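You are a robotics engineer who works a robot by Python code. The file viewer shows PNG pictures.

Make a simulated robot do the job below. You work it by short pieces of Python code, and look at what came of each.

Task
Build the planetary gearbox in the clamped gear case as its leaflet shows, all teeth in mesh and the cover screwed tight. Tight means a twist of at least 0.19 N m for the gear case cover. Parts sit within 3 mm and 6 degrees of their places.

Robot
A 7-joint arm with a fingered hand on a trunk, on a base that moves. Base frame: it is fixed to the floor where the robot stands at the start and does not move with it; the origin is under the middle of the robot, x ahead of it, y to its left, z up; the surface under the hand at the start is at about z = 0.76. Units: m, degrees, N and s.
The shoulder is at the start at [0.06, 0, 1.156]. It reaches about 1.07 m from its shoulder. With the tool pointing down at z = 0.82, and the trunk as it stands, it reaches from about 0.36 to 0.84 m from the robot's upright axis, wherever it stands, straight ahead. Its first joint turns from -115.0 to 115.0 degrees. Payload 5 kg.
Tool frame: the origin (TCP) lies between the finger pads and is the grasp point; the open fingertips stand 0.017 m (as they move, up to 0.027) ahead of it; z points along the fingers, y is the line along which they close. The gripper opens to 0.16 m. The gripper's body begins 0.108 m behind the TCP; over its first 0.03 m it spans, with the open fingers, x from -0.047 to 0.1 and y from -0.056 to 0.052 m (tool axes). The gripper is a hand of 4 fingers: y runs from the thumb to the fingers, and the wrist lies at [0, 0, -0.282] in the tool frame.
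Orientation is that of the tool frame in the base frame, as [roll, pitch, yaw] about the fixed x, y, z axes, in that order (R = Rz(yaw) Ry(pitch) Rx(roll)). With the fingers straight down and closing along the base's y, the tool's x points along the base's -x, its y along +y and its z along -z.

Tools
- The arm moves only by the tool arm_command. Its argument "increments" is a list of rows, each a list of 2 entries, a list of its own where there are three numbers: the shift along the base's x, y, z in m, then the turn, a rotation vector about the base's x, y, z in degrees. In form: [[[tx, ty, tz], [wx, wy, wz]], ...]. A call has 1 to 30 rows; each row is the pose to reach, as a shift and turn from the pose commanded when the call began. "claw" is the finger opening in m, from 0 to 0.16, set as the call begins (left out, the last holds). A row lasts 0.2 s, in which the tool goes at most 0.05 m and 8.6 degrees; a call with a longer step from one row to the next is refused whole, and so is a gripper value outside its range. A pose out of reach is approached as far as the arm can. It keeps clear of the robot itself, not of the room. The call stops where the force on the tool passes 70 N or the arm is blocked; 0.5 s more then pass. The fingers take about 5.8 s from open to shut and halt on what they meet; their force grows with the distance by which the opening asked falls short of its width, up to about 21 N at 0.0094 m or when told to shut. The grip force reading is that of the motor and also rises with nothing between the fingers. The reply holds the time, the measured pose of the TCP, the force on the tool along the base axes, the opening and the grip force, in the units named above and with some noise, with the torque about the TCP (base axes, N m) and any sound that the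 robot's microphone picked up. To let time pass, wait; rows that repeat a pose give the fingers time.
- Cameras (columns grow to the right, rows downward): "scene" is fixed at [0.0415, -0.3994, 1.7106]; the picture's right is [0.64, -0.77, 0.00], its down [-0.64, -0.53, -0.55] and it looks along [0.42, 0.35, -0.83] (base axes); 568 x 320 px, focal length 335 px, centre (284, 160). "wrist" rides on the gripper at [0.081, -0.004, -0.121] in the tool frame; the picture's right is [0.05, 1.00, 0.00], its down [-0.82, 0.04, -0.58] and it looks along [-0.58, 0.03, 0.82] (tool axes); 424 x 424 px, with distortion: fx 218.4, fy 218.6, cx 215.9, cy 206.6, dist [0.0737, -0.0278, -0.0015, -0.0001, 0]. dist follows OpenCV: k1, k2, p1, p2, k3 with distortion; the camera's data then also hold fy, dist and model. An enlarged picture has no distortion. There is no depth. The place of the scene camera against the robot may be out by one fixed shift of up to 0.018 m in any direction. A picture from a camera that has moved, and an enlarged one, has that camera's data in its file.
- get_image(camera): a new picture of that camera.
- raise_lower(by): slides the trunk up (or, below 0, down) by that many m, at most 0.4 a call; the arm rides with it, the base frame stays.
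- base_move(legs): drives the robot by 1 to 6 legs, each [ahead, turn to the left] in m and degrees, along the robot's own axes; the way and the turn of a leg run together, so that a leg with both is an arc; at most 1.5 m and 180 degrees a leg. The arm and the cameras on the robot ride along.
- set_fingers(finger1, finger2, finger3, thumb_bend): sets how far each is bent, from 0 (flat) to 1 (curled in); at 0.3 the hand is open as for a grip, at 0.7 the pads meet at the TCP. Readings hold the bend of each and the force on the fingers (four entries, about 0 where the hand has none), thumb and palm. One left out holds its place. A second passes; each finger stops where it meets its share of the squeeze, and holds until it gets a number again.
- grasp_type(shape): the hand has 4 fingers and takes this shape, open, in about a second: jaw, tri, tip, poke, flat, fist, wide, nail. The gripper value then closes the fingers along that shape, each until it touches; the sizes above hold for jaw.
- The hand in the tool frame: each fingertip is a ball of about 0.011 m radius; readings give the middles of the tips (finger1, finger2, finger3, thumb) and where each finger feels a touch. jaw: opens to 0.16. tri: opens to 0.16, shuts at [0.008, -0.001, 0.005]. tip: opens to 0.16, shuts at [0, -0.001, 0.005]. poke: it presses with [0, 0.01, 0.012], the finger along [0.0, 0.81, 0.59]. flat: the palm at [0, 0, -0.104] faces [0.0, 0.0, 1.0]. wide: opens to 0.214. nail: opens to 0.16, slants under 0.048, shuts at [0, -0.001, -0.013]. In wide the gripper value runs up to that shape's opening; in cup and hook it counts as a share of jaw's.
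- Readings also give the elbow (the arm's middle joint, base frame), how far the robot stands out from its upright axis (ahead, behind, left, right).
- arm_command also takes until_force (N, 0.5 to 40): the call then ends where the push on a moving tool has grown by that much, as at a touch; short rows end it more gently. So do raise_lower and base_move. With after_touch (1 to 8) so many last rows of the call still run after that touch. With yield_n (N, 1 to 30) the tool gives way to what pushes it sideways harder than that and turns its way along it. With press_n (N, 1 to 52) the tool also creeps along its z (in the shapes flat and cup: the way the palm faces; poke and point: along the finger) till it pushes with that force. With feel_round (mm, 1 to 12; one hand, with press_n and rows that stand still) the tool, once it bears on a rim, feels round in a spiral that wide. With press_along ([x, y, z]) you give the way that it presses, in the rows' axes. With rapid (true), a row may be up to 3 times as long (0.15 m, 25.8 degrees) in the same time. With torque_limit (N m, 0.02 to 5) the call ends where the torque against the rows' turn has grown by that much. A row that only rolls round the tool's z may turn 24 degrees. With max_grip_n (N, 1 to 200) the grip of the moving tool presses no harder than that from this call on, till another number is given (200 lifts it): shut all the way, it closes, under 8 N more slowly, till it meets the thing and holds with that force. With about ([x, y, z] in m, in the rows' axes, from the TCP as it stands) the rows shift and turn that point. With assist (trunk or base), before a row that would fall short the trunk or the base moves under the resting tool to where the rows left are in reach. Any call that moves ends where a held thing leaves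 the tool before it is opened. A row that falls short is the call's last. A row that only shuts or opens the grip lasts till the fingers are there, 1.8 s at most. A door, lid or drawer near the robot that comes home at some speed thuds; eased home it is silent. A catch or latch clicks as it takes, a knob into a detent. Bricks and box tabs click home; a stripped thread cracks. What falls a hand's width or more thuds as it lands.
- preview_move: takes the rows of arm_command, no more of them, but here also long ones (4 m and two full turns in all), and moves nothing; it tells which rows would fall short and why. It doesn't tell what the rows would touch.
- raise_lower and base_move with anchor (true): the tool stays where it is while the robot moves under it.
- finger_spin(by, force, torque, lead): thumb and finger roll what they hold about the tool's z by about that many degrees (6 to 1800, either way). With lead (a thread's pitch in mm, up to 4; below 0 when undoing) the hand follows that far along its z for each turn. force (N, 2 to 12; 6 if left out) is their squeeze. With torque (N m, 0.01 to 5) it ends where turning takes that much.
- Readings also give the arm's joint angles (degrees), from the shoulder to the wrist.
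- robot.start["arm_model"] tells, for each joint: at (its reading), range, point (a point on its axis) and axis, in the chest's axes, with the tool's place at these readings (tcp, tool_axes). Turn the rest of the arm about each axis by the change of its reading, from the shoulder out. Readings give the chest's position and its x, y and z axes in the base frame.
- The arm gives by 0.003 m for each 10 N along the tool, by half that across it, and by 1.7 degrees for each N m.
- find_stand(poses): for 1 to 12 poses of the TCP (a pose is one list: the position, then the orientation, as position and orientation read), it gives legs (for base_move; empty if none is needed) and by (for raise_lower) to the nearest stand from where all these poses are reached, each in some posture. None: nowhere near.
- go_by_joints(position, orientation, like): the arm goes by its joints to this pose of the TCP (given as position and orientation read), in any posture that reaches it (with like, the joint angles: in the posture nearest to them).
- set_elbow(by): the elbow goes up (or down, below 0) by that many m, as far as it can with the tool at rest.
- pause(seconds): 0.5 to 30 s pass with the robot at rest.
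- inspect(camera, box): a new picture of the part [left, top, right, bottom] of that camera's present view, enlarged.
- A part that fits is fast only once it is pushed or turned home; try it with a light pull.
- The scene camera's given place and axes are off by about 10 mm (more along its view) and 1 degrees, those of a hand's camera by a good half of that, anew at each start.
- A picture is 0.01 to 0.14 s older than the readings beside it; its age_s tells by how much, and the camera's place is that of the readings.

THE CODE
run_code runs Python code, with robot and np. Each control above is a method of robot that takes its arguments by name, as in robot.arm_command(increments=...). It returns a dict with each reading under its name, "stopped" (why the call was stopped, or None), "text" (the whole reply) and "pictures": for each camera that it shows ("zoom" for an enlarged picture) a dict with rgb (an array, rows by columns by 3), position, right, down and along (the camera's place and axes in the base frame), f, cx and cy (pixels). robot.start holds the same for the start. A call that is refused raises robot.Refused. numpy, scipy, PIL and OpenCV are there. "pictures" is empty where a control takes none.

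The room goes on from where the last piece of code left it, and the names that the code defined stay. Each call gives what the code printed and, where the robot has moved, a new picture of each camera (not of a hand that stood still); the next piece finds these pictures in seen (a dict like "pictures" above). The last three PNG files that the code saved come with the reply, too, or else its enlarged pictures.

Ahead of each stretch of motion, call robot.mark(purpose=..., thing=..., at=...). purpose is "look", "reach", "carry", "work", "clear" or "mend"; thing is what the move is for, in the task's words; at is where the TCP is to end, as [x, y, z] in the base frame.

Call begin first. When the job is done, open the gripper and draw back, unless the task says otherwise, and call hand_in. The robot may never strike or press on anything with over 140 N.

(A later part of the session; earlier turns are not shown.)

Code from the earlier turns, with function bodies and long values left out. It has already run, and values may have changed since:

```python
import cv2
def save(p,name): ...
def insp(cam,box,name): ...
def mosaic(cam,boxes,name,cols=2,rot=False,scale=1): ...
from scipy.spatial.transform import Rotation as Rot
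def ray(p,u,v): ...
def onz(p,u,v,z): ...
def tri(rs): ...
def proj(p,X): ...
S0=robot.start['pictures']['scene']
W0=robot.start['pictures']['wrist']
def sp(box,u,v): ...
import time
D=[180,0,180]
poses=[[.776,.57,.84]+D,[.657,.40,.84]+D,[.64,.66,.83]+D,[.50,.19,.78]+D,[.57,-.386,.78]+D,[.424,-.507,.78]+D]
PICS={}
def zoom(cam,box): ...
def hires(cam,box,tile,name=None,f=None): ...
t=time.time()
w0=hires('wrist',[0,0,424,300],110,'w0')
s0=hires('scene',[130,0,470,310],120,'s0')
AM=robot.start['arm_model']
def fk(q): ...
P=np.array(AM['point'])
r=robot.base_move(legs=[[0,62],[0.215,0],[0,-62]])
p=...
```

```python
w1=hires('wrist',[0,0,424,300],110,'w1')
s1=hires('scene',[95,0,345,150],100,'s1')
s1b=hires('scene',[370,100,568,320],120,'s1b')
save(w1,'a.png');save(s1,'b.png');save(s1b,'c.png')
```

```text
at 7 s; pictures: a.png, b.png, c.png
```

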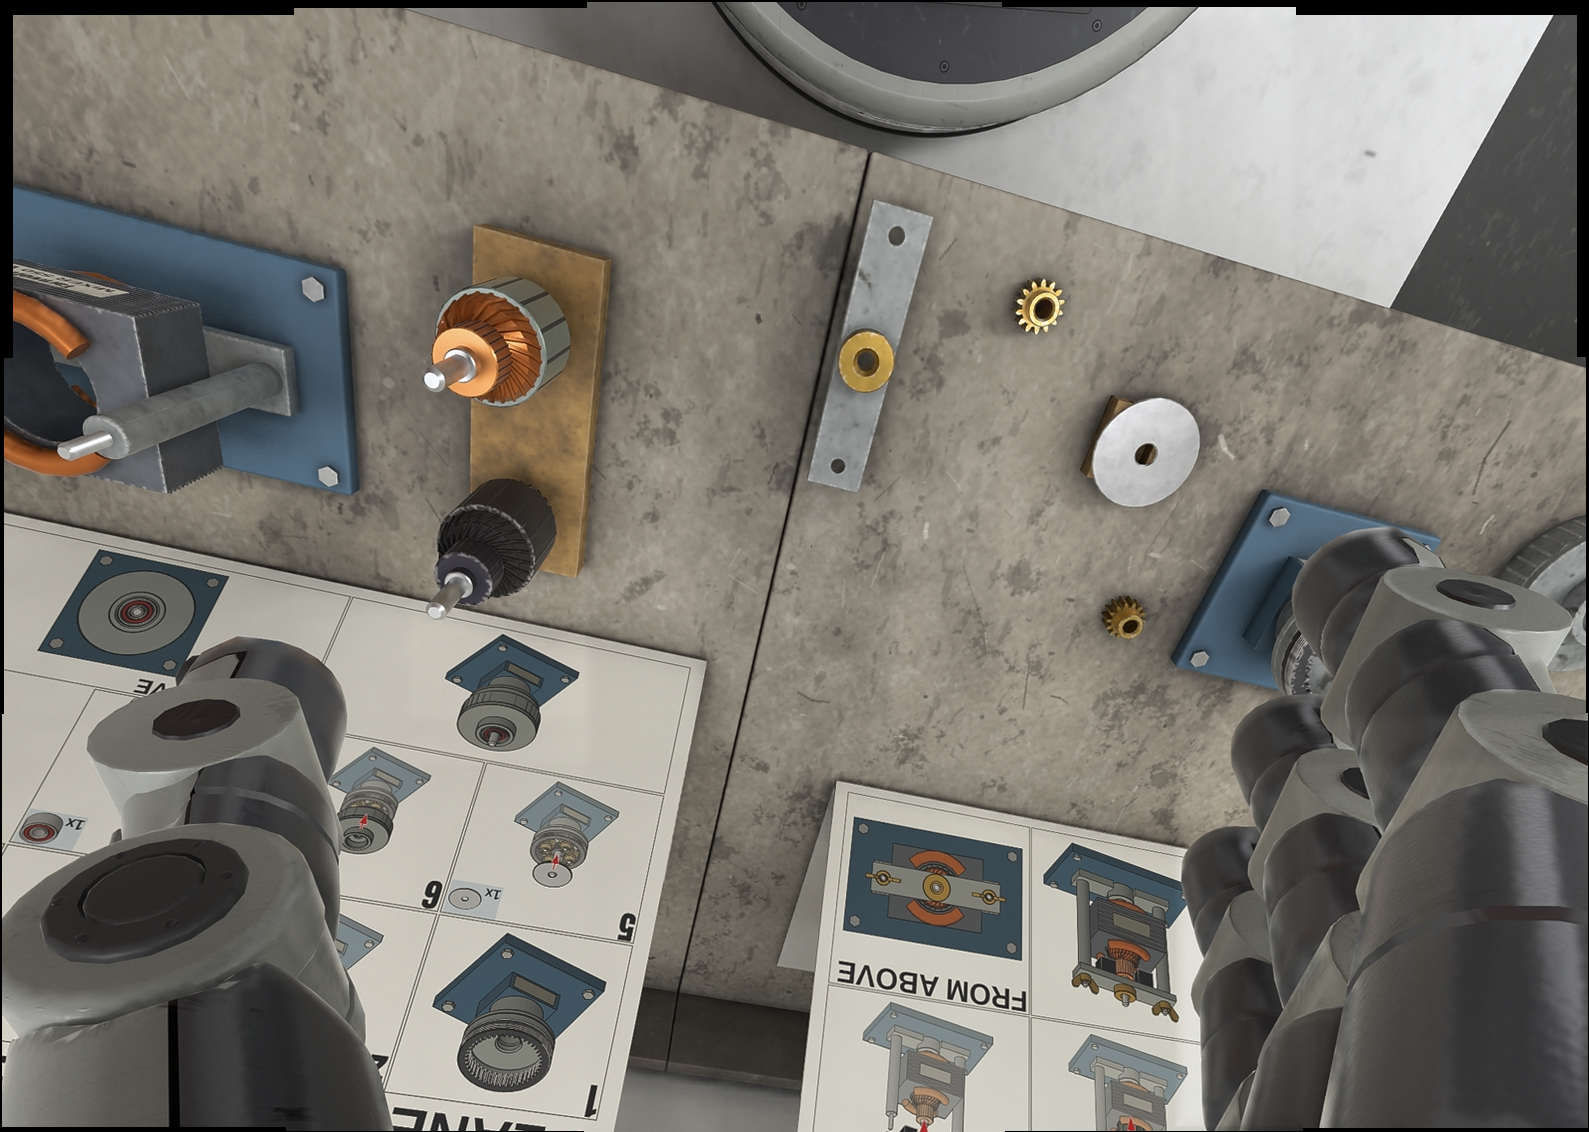

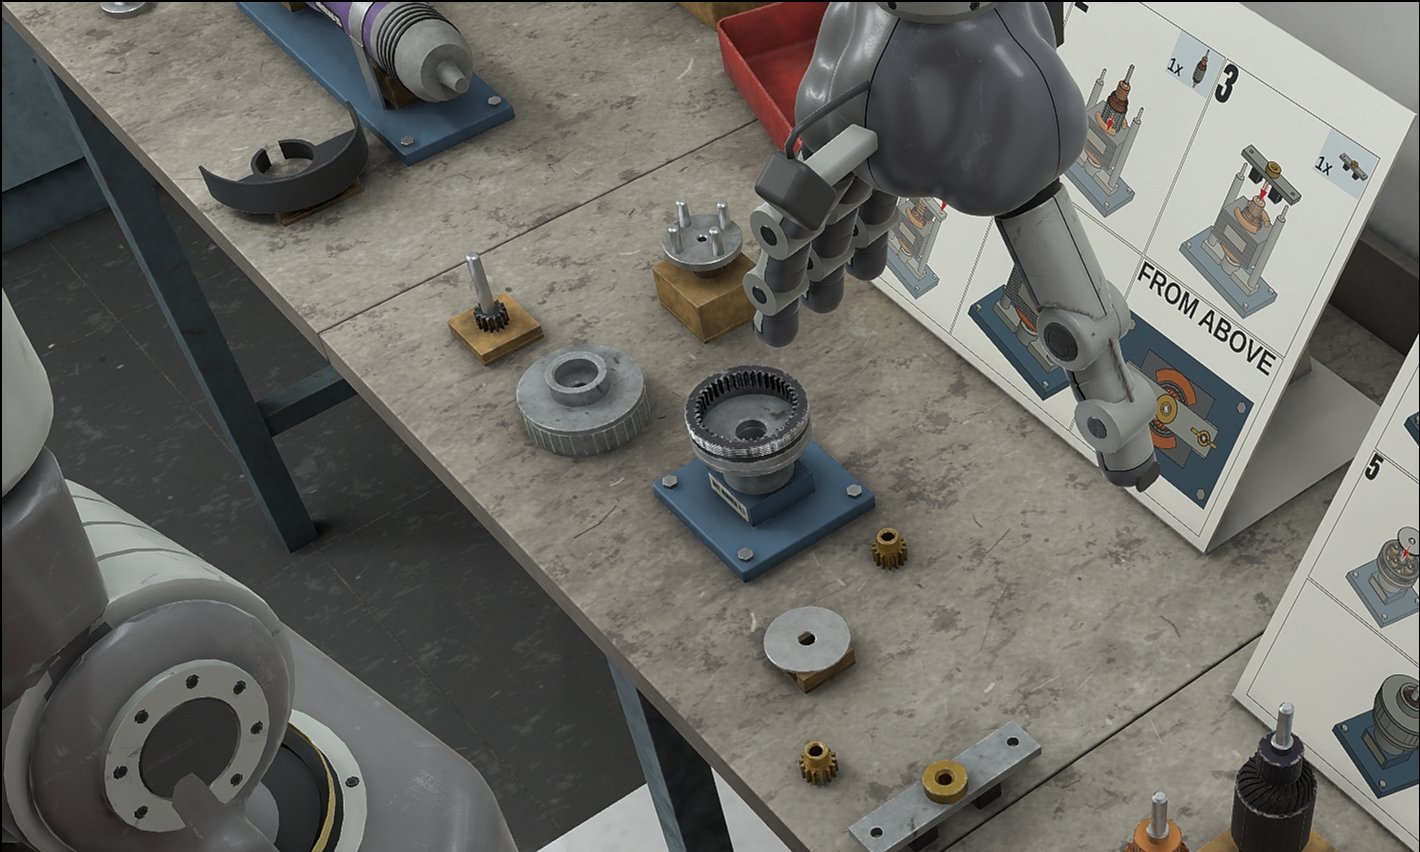

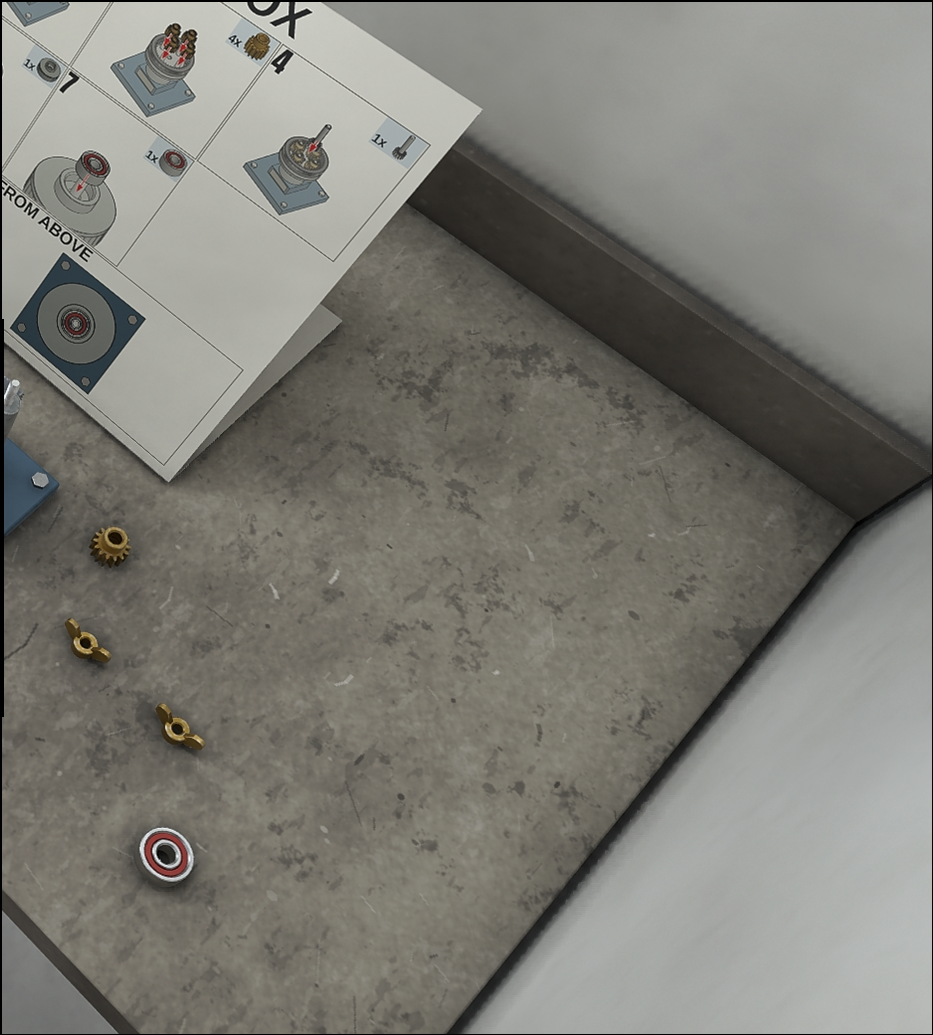

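```python
pins=np.array([onz(S0,*sp([160,30,255,84],u,v),.83) for u,v in [(459,46),(519,48),(510,87),(447,85)]])
print(pins,pins.mean(0))
for a,b in((0,2),(1,3)):
    d=pins[a]-pins[b];print(np.linalg.norm(d),np.degrees(np.arctan2(d[1],d[0])))
def Rcam(p):
    M=np.stack([p['right'],p['down'],p['along']],1);u,s,vt=np.linalg.svd(M);return u@vt
def Rdown(psi):  # psi: heading of the hand (0 = camera on the robot's side)
    return Rot.from_euler('z',psi,degrees=True).as_matrix()@np.diag([-1.,1,-1])
# nominal mount from the start
Rt0=np.array(AM['tool_axes']).T
print(Rt0.T@Rcam(W0), Rt0.T@(W0['position']-np.array([0.4295,-0.1172,1.1195])))
for i in range(3):
    q=robot.get_image(camera='wrist');print(q.keys(),q['text'],q['pictures']['wrist']['position'])
mosaic('wrist',[[30,150,100,220],[335,130,405,200],[260,65,295,100]],'a.png',3,False,1.4)
mosaic('scene',[[270,68,320,96],[210,42,260,70]],'b.png',2,False,1.4)
```

```text
[[0.7789 0.5898 0.83  ]
 [0.7969 0.5658 0.83  ]
 [0.7728 0.5474 0.83  ]
 [0.754  0.5723 0.83  ]] [0.7757 0.5688 0.83  ]
0.04288211515543446 81.74509111156392
0.04337030783612954 -8.607681122264669
[[ 0.0514 -0.8155 -0.5764]
 [ 0.9987  0.0414  0.0305]
 [-0.0011 -0.5772  0.8166]] [ 0.0813 -0.0036 -0.1222]
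dict_keys(['stopped', 'text', 'taken', 'pictures']) taken [0.4502 0.0657 1.2394]
dict_keys(['stopped', 'text', 'taken', 'pictures']) taken [0.4502 0.0657 1.2394]
dict_keys(['stopped', 'text', 'taken', 'pictures']) taken [0.4502 0.0657 1.2394]
at 7 s; pictures: a.png, b.png
```

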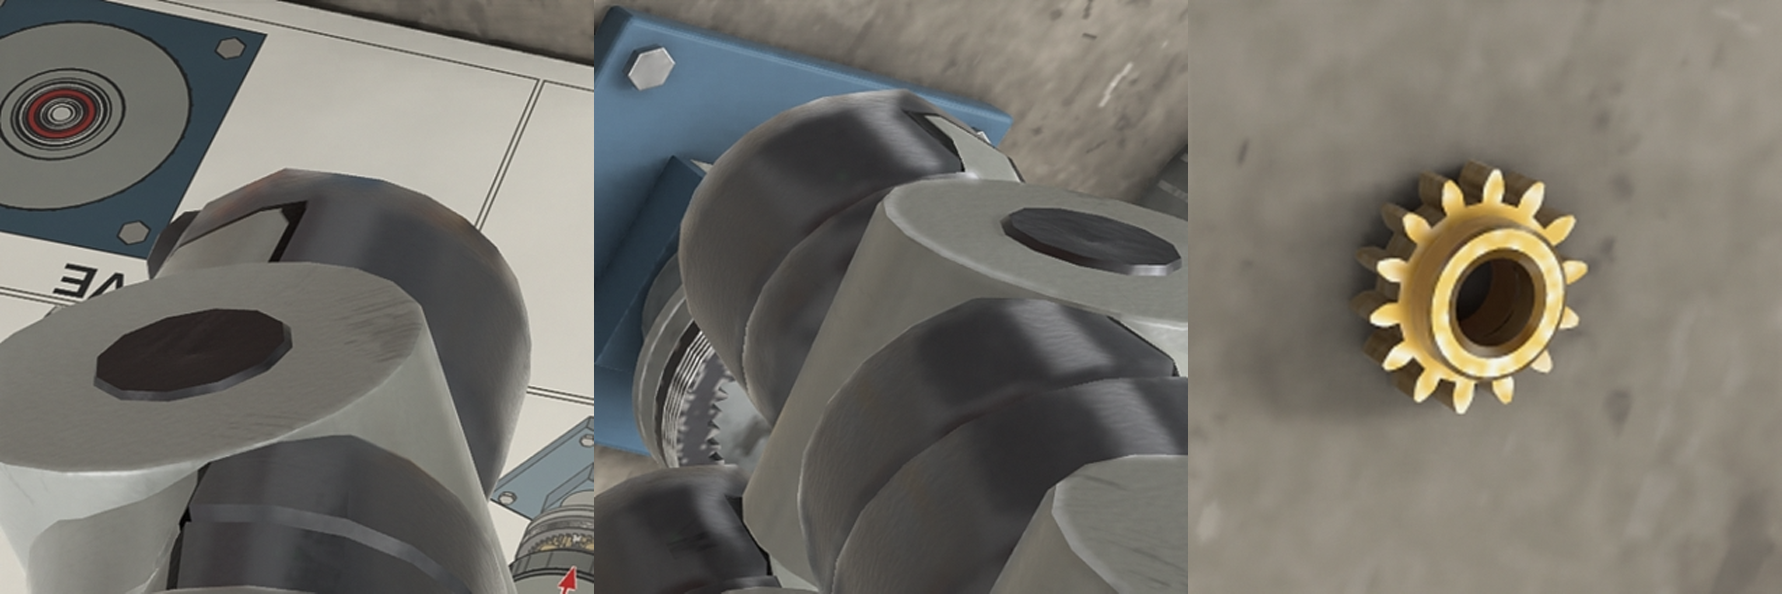

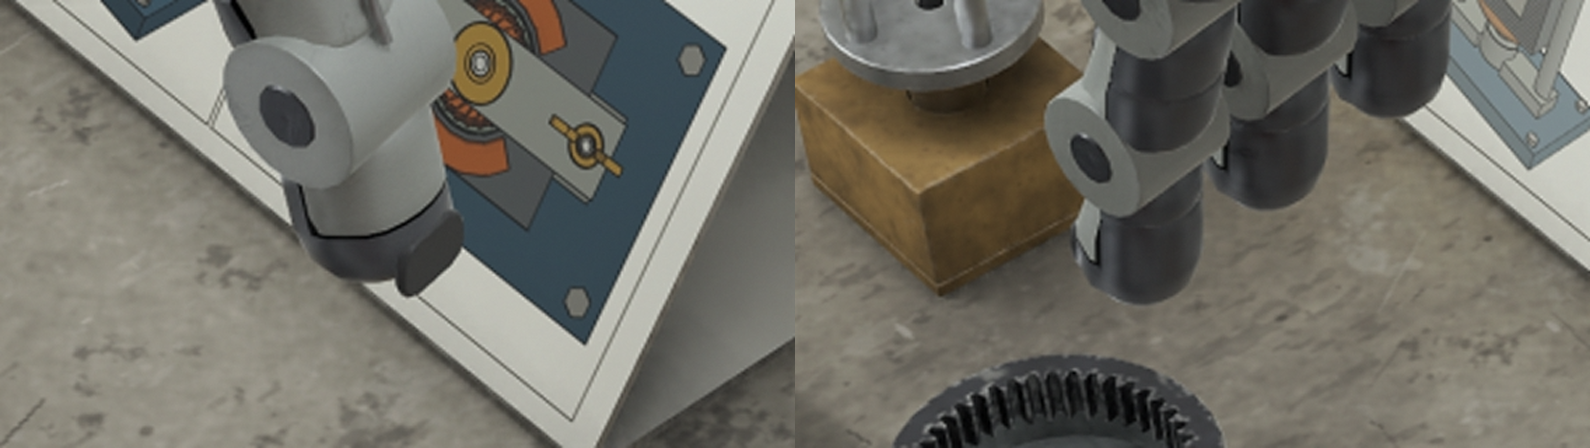

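```python
CMD={'p':np.array([0.5315,0.0716,1.1191]),'R':Rdown(0.32)}
LOG=[]
def brief(r):
    ks=['stopped','t','position','orientation','ft_force','moment','grip_width','finger_force','finger forces','fingertips','joint angles']
    print('; '.join(f"{k}={r.get(k)}" for k in ks))
    std=set(ks)|{'text','shape','bend','elbow','trunk travel left (down, up)','robot x, y, heading','stands out','chest position','chest axes','pictures'}
    ex={k:r[k] for k in r if k not in std}
    if ex: print('   ',ex)
def Rread(r): return Rot.from_euler('xyz',r['orientation'],degrees=True).as_matrix()
def rows_to(wps,step=.035,rstep=7.,ease=True,minrows=1):
    """smooth path through waypoints [(p,R)], corners rounded"""
    P=[CMD['p']]+[np.array(w[0],float) for w in wps]
    W=[np.zeros(3)]+[Rot.from_matrix(w[1]@CMD['R'].T).as_rotvec(degrees=True) for w in wps]
    X=np.hstack([np.array(P)-CMD['p'],np.array(W)])
    L=np.r_[0,np.cumsum([max(np.linalg.norm(d[:3])/step,np.linalg.norm(d[3:])/rstep,1e-6) for d in np.diff(X,axis=0)])]
    n=max(minrows,int(np.ceil(L[-1]))+(2 if ease and L[-1]>1 else 0))
    v=np.ones(n)
    if ease and n>=4: v[0]=v[-1]=.33;v[1]=v[-2]=.7
    s=np.cumsum(v)/v.sum()*L[-1]
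    Y=np.stack([np.interp(s,L,X[:,i]) for i in range(6)],1)
    return [[[float(a) for a in y[:3]],[float(a) for a in y[3:]]] for y in Y]
def run(rows,quiet=False,**kw):
    r=robot.arm_command(increments=rows,**kw)
    CMD['p']=CMD['p']+np.array(rows[-1][0]);CMD['R']=Rot.from_rotvec(rows[-1][1],degrees=True).as_matrix()@CMD['R']
    CMD['exact']=not(r['stopped'] or 'press_n' in kw or 'yield_n' in kw)
    if not CMD['exact']:
        CMD['p']=np.array(r['position'])
        if r['stopped'] and np.linalg.norm(rows[-1][1])>.2 or 'yield_n' in kw: CMD['R']=Rread(r)
    LOG.append((dict(CMD),{k:v for k,v in r.items() if k!='pictures'}))
    CMD['last']=LOG[-1][1]
    if not quiet: brief(r);print('   cmd',CMD['p'])
    return r
def go(wps,step=.035,rstep=7.,minrows=1,**kw):
    return run(rows_to(wps,step,rstep,minrows=minrows),**kw)
PICS['w0'].update(rp=np.array(robot.start['position']),rR=Rread(robot.start))
PICS['w1'].update(rp=np.array(r['position']),rR=Rread(r))
robot.mark(purpose='reach',thing='planet carrier',at=[0.776,0.569,0.84])
r=robot.grasp_type(shape='nail');brief(r)
r=go([([.66,.36,1.01],Rdown(-5))],claw=.07)
```

```text
stopped=None; t=7.9; position=[0.5318, 0.0715, 1.1188]; orientation=[-179.9, 0.1, -179.6]; ft_force=[-0.1, 0.6, -0.7]; moment=[-0.01, 0.0, 0.01]; grip_width=0.16; finger_force=0.0; finger forces=[0.0, 0.1, 0.0, 0.1, 0.0, 0.0]; fingertips=[[0.0294, 0.1219, -0.013], [0.0001, 0.0898, 0.0054], [-0.0299, 0.1216, -0.0134], [0.0003, -0.0925, 0.0038]]; joint angles=[-3.9, -3.2, -20.8, 120.1, -21.9, 74.1, -127.0]
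stopped=None; t=10.8; position=[0.6583, 0.3594, 1.0087]; orientation=[-180.0, 0.1, 175.2]; ft_force=[0.5, -0.2, -0.1]; moment=[0.01, 0.0, -0.02]; grip_width=0.0701; finger_force=0.0; finger forces=[0.0, 0.0, 0.1, 0.0, 0.1, 0.0]; fingertips=[[0.0294, 0.1252, -0.0148], [-0.0004, 0.0447, 0.0056], [-0.03, 0.1227, -0.0128], [0.0008, -0.0478, 0.0027]]; joint angles=[-22.7, 23.4, -4.7, 103.7, -14.6, 62.2, -84.6]
    {"joints allow a turn about the tool's z of": [360.0, -100.0]}
   cmd [0.66 0.36 1.01]
at 11 s; pictures: scene, wrist
```

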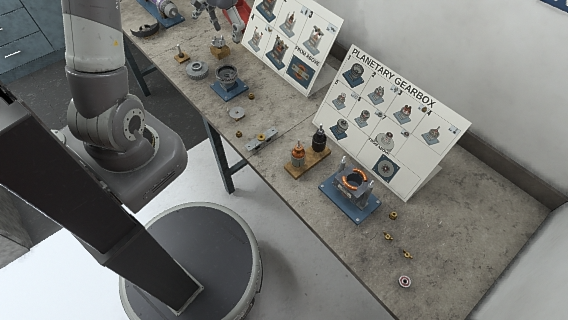

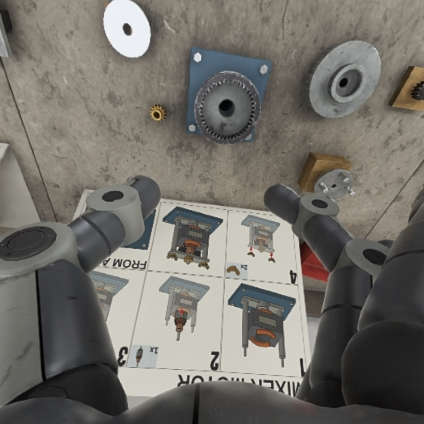

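```python
def snap(name,box=[0,0,424,270],tile=100):
    p=hires('wrist',box,tile,name)
    r=CMD['last']
    p.update(rp=np.array(r['position']),rR=Rread(r),cp=CMD['p'].copy(),cR=CMD['R'].copy(),exact=CMD['exact'],tips=np.array(r['fingertips']),gw=r['grip_width'])
    return p
w2=snap('w2');save(w2,'a.png')
print(w2['position']-w2['rR']@[0.081,-0.004,-0.121])
s2=hires('scene',[95,0,345,110],100,'s2');save(s2,'b.png')
z2=hires('wrist',[180,45,280,145],60,'z2');save(z2,'c.png')
```

```text
[0.6586 0.3586 1.0087]
at 11 s; pictures: a.png, b.png, c.png
```

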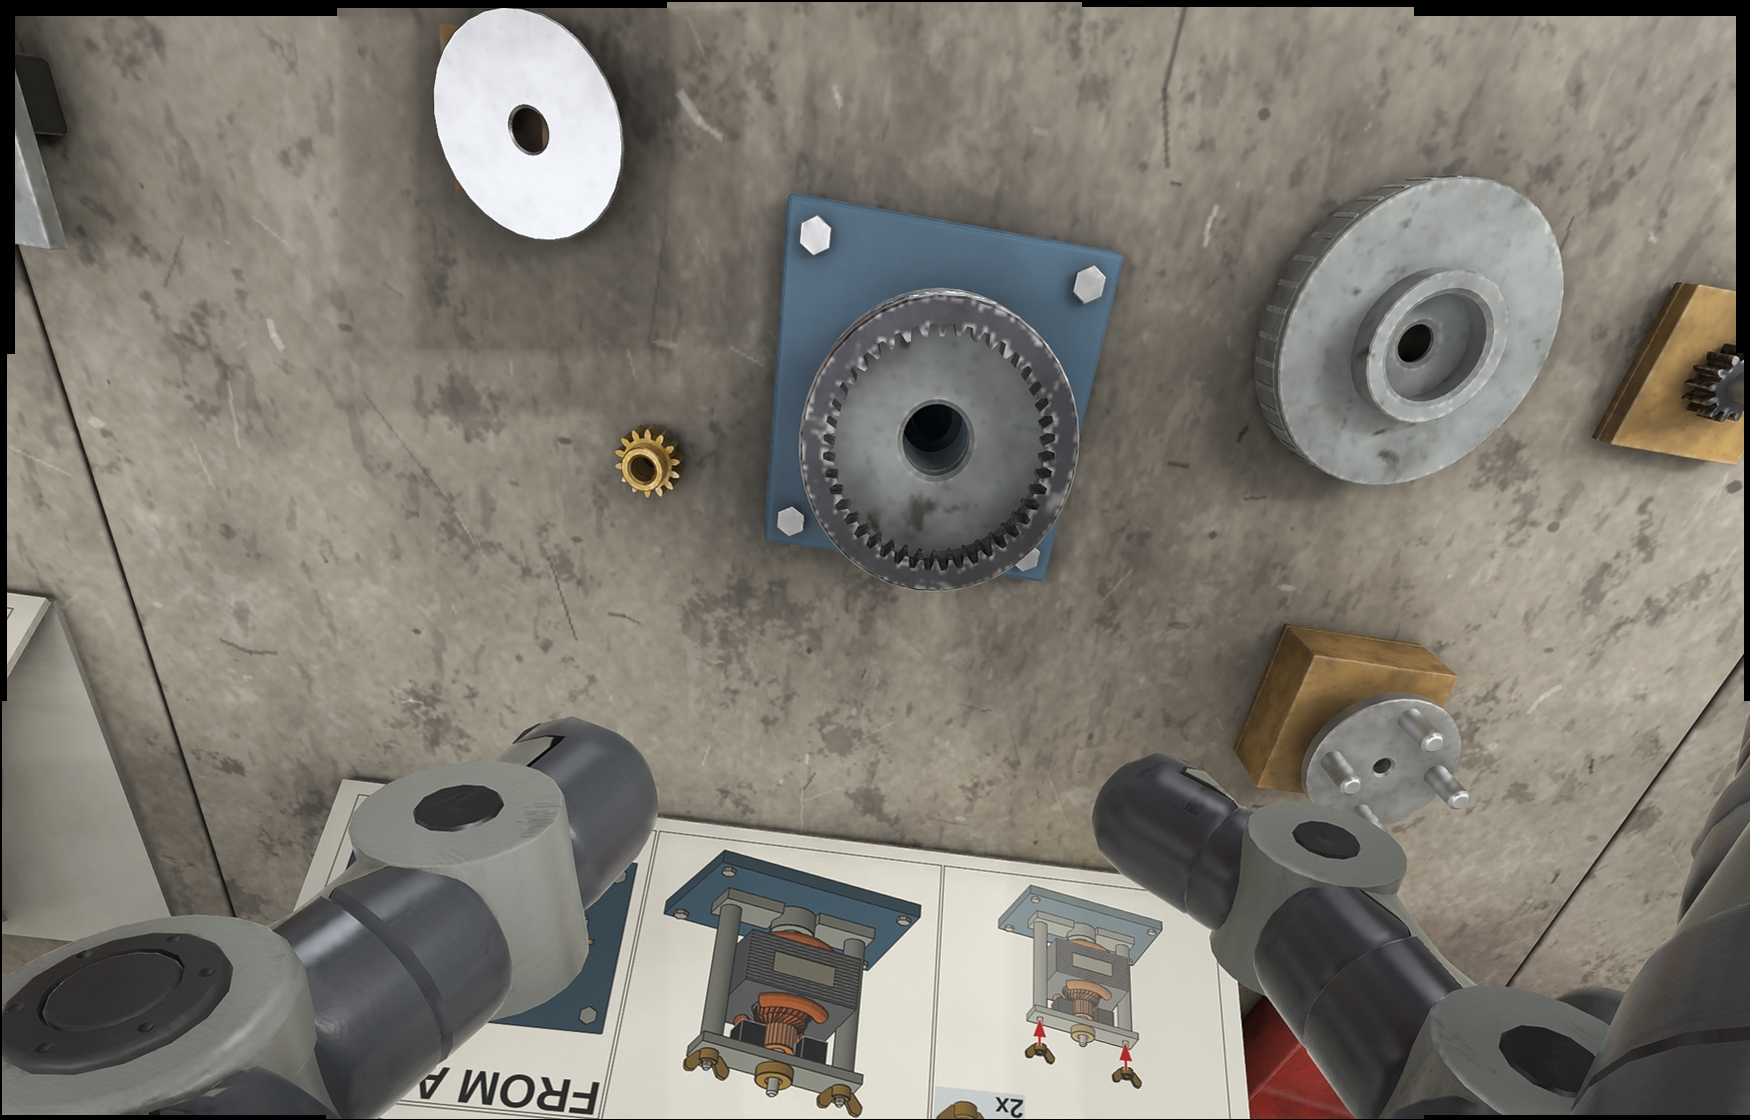

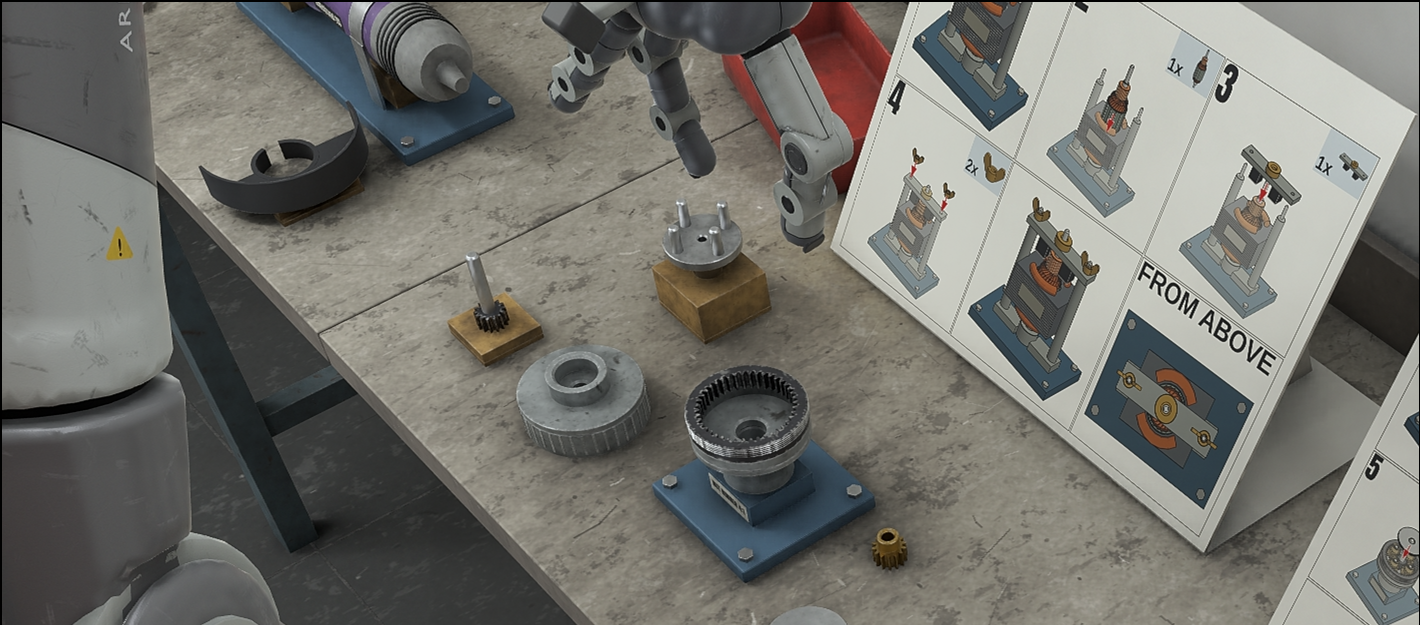

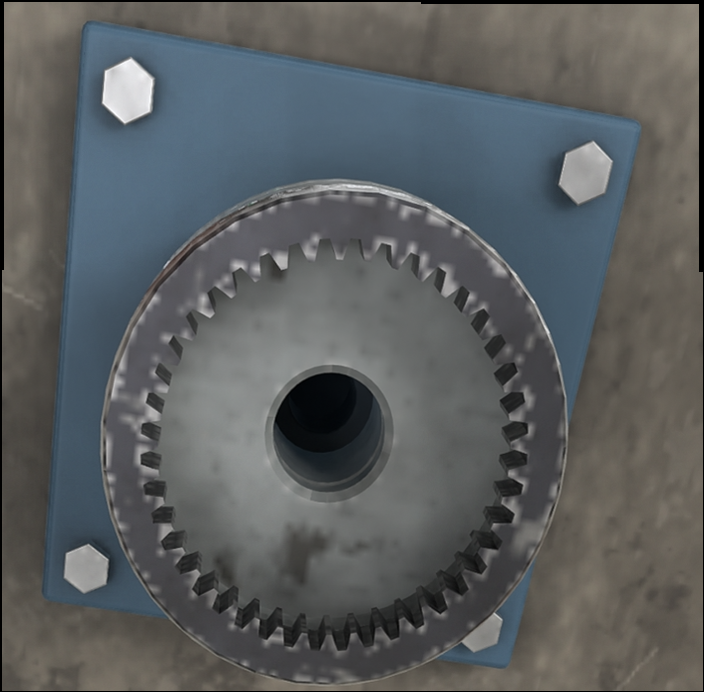

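```python
from scipy.optimize import least_squares
CM=np.array([0.081,-0.004,-0.121]);RM=Rt0.T@Rcam(W0)
CAL={'c':CM.copy(),'R':RM.copy(),'z0':0.76}
def pose(p): return (p['C'],p['Rw']) if 'C' in p else (np.array(p['position']),Rcam(p))
def Kof(p): return np.array([[p['f'],0,p['cx']],[0,p['f'],p['cy']],[0,0,1.]])
def pj(p,X,ps=None):
    C,R=ps or pose(p);c=(np.atleast_2d(X)-C)@R
    return np.stack([p['cx']+p['f']*c[:,0]/c[:,2],p['cy']+p['f']*c[:,1]/c[:,2]],1)
def dirs(p,uv):
    uv=np.atleast_2d(np.array(uv,float));return np.c_[(uv[:,0]-p['cx'])/p['f'],(uv[:,1]-p['cy'])/p['f'],np.ones(len(uv))]
def bp(p,uv,z,ps=None):
    C,R=ps or pose(p);d=dirs(p,uv)@R.T;return C+d*((z-C[2])/d[:,2])[:,None]
def ry(p,u,v):
    C,R=pose(p);d=R@dirs(p,[u,v])[0];return C,d/np.linalg.norm(d)
def ortho(p,x0,y0,w,h,res,z,img=None,interp=cv2.INTER_LINEAR):
    """rows = +x, cols = +y"""
    C,R=pose(p)
    A=np.array([[0,res,x0-C[0]],[res,0,y0-C[1]],[0,0,z-C[2]]])
    H=Kof(p)@R.T@A
    out=cv2.warpPerspective(p['rgb'] if img is None else img,H,(w,h),flags=interp|cv2.WARP_INVERSE_MAP)
    jj,ii=np.meshgrid(np.arange(w),np.arange(h));out[(H[2,0]*jj+H[2,1]*ii+H[2,2])<=0]=0
    return out
def hp(im,s1=1.,s2=8):
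    g=cv2.cvtColor(im,cv2.COLOR_RGB2GRAY).astype(np.float32);l=np.log(g+10)
    return cv2.GaussianBlur(l,(0,0),s1)-cv2.GaussianBlur(l,(0,0),s2),cv2.erode((g>8).astype(np.uint8),np.ones((9,9)))
def match(a,b,res=.0005,ps=20,sr=30,R=.45,thr=.65,tol=1.0):
    z=CAL['z0'];Ca,Cb=pose(a)[0],pose(b)[0]
    if a['f']>0 and Ca[2]>1.6: Ca=Cb
    if Cb[2]>1.6: Cb=Ca
    lo=np.maximum(Ca[:2],Cb[:2])-R;hi=np.minimum(Ca[:2],Cb[:2])+R
    lo[0]=max(lo[0],.3);hi[0]=min(hi[0],1.15)
    if (hi-lo).min()<.08: return None
    h,w=((hi-lo)/res).astype(int)
    A,ma=hp(ortho(a,*lo,w,h,res,z));B,mb=hp(ortho(b,*lo,w,h,res,z))
    pa=[];pb=[];m=ps+sr
    for i in range(m,h-m-1,int(ps*1.3)):
        for j in range(m,w-m-1,int(ps*1.3)):
            if not(ma[i,j] and mb[i,j]) or not ma[i-ps:i+ps+1,j-ps:j+ps+1].all() or not mb[i-ps:i+ps+1,j-ps:j+ps+1].all(): continue
            T=A[i-ps:i+ps+1,j-ps:j+ps+1]
            if T.std()<.008 or T.std()>.12: continue
            c=cv2.matchTemplate(B[i-m:i+m+1,j-m:j+m+1],T,cv2.TM_CCOEFF_NORMED)
            y,x=np.unravel_index(c.argmax(),c.shape)
            if c[y,x]<thr or min(x,y)==0 or max(x,y)==2*sr: continue
            Hh=np.array([[c[y+1,x]+c[y-1,x]-2*c[y,x],(c[y+1,x+1]+c[y-1,x-1]-c[y+1,x-1]-c[y-1,x+1])/4],[0,c[y,x+1]+c[y,x-1]-2*c[y,x]]]);Hh[1,0]=Hh[0,1]
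            e=np.linalg.eigvalsh(-Hh)
            if e[0]<.2*e[1]: continue
            d=-np.linalg.solve(Hh,[(c[y+1,x]-c[y-1,x])/2,(c[y,x+1]-c[y,x-1])/2])
            pa.append([i,j]);pb.append([i+y-sr+d[0],j+x-sr+d[1]])
    if len(pa)<15: return None
    pa=np.array(pa,float);pb=np.array(pb)
    H,inl=cv2.findHomography(pa,pb,cv2.RANSAC,tol)
    if H is None: return None
    inl=inl[:,0]>0
    if inl.sum()<15: return None
    f=lambda q:np.c_[lo+q[inl]*res,np.full(inl.sum(),z)]
    return pj(a,f(pa)),pj(b,f(pb))
PAIRS={}
def link(i,j,**kw):
    m=match(PICS[i],PICS[j],**kw)
    if m is not None: PAIRS[(i,j)]=m
    return 0 if m is None else len(m[0])
for i,j in [('w0','w1'),('w1','w2'),('w0','w2')]: print(i,j,link(i,j))
for i,j in [('w0','s0'),('w1','s0'),('w2','s0'),('w2','s2'),('w1','s1')]: print(i,j,link(i,j,res=.001,ps=14,sr=40,thr=.55))
```

```text
w0 w1 399
w1 w2 369
w0 w2 137
w0 s0 256
w1 s0 207
w2 s0 157
w2 s2 151
w1 s1 226
at 11 s; pictures: none, as the robot has not moved
```

```python
GRP={'z2':'w2'}
def grp(n): return 's0' if n[0]=='s' else GRP.get(n,n)
def ba(free=None,verbose=True,nmax=120,intr=False):
    names=sorted({grp(n) for k in PAIRS for n in k})
    fr=[n for n in names if free is None or n in free];ix={n:i for i,n in enumerate(fr)}
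    P0={n:pose(PICS[n]) for n in names};N=6*len(fr)
    data=[]
    for (i,j),(ua,ub) in PAIRS.items():
        if grp(i) not in ix and grp(j) not in ix: continue
        s=np.unique(np.linspace(0,len(ua)-1,nmax).astype(int))
        data.append((i,j,dirs(PICS[i],ua[s]),dirs(PICS[j],ub[s]),.0005 if 's' in(i[0],j[0]) else .00015))
    def unpack(x):
        Q=dict(P0)
        for n,i in ix.items(): Q[n]=(P0[n][0]+x[6*i:6*i+3],Rot.from_rotvec(x[6*i+3:6*i+6]).as_matrix()@P0[n][1])
        if free is None: return Q,CAL['c']+x[N:N+3],Rot.from_rotvec(x[N+3:N+6]).as_matrix()@CAL['R'],CAL['z0']+x[N+6]
        return Q,CAL['c'],CAL['R'],CAL['z0']
    def fun(x,rep=False):
        Q,c,Rm,z=unpack(x);out=[]
        def hit(n,d):
            if intr and n[0]!='s': d=d*[1+x[N+7],1+x[N+8],1]+[x[N+9],x[N+10],0]
            C,R=Q[grp(n)];d=d@R.T;return (C+d*((z-C[2])/d[:,2])[:,None])[:,:2]
        for i,j,da,db,s in data:
            e=hit(i,da)-hit(j,db);out.append(e.ravel()/s)
            if rep: print(f'{i}-{j}:{len(e)},{e.std()*1e3:.3f}',end=' ')
        if rep: print()
        for n in fr:
            p=PICS[n];C,R=Q[n]
            if n[0]=='s':
                out.append((C-p['position'])/.03);continue
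            Rt=R@Rm.T;t=C-Rt@c
            R1=Rcam(p)@RM.T;t1=p['position']-R1@CM
            w=(.3 if n in('w0',) else 1)*p.get('wt',1)
            e=[(t-t1)/.001,(t-p['rp'])/.001,Rot.from_matrix(Rt@R1.T).as_rotvec()/.002,Rot.from_matrix(Rt@p['rR'].T).as_rotvec()/.002]
            out+= [w*a for a in e]
            if rep: print(n,'tcp',t,'-cam',np.round(e[0],1),'-read',np.round(e[1],1),'-cmd',np.round((t-p.get('cp',t))*1e3,1),'rot',np.round(e[2]*.1146,2))
        if free is None:
            out+=[(c-CM)/.005,Rot.from_matrix(Rm@RM.T).as_rotvec()/.012,[(z-.76)/.01]]
            for a,b,s in CAL.get('pri',[]): out.append([(c@a-b)/s])
        return np.concatenate(out)
    s=least_squares(fun,np.zeros(N+(7 if free is None else 0)+(4 if intr else 0)),loss='soft_l1',f_scale=2,x_scale=.001)
    if verbose: fun(s.x,True)
    if intr: print('intr',s.x[N+7:],unpack(s.x)[1],unpack(s.x)[3]);return
    Q,CAL['c'],CAL['R'],CAL['z0']=unpack(s.x)
    for n,p in PICS.items():
        if grp(n) in Q: p['C'],p['Rw']=Q[grp(n)]
    if verbose and free is None: print('mount',CAL['c'],Rot.from_matrix(CAL['R']@RM.T).as_rotvec(degrees=True),'z0',CAL['z0'],'scene',Q['s0'][0])
ba();ba(intr=True)
for (a,b) in [((1350,787),(716,233)),((1434,742),(673,230)),((1459,800),(680,203)),((1382,765),(702,239)),((529,130),(806,638)),((642,468),(888,535))]:
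    print(tri([ry(w2,*a),ry(s2 if b[1]<600 else s1,*b)]))
```

```text
w0-w1:120,0.067 w1-w2:120,0.076 w0-w2:120,0.049 w0-s0:120,0.131 w1-s0:120,0.193 w2-s0:120,0.187 w2-s2:120,0.172 w1-s1:120,0.164 
w0 tcp [ 0.4303 -0.1169  1.1186] -cam [ 1.1 -0.1 -2.1] -read [ 0.8 -0.5 -0.9] -cmd [0. 0. 0.] rot [-0.04 -0.05 -0.01]
w1 tcp [0.5314 0.0709 1.1184] -cam [ 0.2  0.9 -0.1] -read [-0.4 -0.3 -0.3] -cmd [0. 0. 0.] rot [ 0.09 -0.02 -0.  ]
w2 tcp [0.6584 0.3587 1.009 ] -cam [-0.1  0.2  0.4] -read [ 0.1 -0.7  0.3] -cmd [-1.6 -1.3 -1. ] rot [-0.02  0.03 -0.07]
mount [ 0.0799 -0.0039 -0.1213] [-0.177   0.3402 -0.2893] z0 0.7601768879829256 scene [ 0.0417 -0.401   1.6977]
w0-w1:120,0.066 w1-w2:120,0.076 w0-w2:120,0.048 w0-s0:120,0.131 w1-s0:120,0.191 w2-s0:120,0.186 w2-s2:120,0.171 w1-s1:120,0.165 
w0 tcp [ 0.4309 -0.1164  1.1188] -cam [ 1.7  0.4 -1.9] -read [ 1.4 -0.  -0.7] -cmd [0. 0. 0.] rot [-0.04 -0.06 -0.01]
w1 tcp [0.5314 0.0709 1.1186] -cam [0.1 0.9 0.1] -read [-0.4 -0.3 -0.1] -cmd [0. 0. 0.] rot [ 0.09 -0.03 -0.  ]
w2 tcp [0.6584 0.3586 1.0088] -cam [-0.   0.1  0.1] -read [ 0.1 -0.8  0.1] -cmd [-1.6 -1.4 -1.2] rot [-0.03  0.03 -0.07]
intr [-0.0107 -0.0137  0.0003 -0.005 ] [ 0.0799 -0.0037 -0.1219] 0.7583793052181695
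(array([0.7614, 0.5287, 0.8328]), [np.float64(0.00033696302579487906), np.float64(0.0003369630257947181)])
(array([0.7425, 0.5529, 0.8347]), [np.float64(2.5921667263395153e-05), np.float64(2.592166726344456e-05)])
(array([0.7653, 0.5681, 0.8372]), [np.float64(0.00044398056084661325), np.float64(0.00044398056084675154)])
(array([0.7603, 0.5455, 0.82  ]), [np.float64(0.00019950909490797767), np.float64(0.0001995090949081575)])
(array([0.5579, 0.2542, 0.7765]), [np.float64(0.00013211084059132052), np.float64(0.00013211084059138074)])
(array([0.6543, 0.2718, 0.781 ]), [np.float64(0.0005035485405692318), np.float64(0.0005035485405695012)])
at 11 s; pictures: none, as the robot has not moved
```

```python
robot.mark(purpose='reach',thing='planet carrier',at=[0.760,0.546,0.835])
rows=rows_to([([.761,.547,.905],Rdown(81.5))],rstep=8)
print(robot.preview_move(increments=rows)['text'])
r=run(rows,claw=.058)
w3=snap('w3',box=[0,0,424,380]);save(w3,'a.png')
s3=hires('scene',[160,0,280,110],90,'s3');save(s3,'b.png')
```

```text
every row is in reach
fingertips at the last pose, as now bent (base frame): [[0.633, 0.535, 0.92], [0.716, 0.553, 0.9], [0.644, 0.594, 0.918], [0.808, 0.539, 0.902]]
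stopped=None; t=13.9; position=[0.7627, 0.5465, 0.9029]; orientation=[179.9, -0.1, -98.5]; ft_force=[0.4, -0.2, 0.5]; moment=[0.04, -0.02, 0.01]; grip_width=0.0577; finger_force=0.1; finger forces=[0.1, 0.1, 0.0, 0.0, 0.1, 0.0]; fingertips=[[0.0301, 0.1242, -0.015], [0.0002, 0.0387, -0.0041], [-0.0299, 0.1244, -0.0149], [0.0007, -0.041, -0.0058]]; joint angles=[-23.7, 55.7, 13.0, 64.6, -32.2, 72.0, -154.0]
    {"joints allow a turn about the tool's z of": [360.0, -20.0]}
   cmd [0.761 0.547 0.905]
at 14 s; pictures: scene, wrist, a.png, b.png
```

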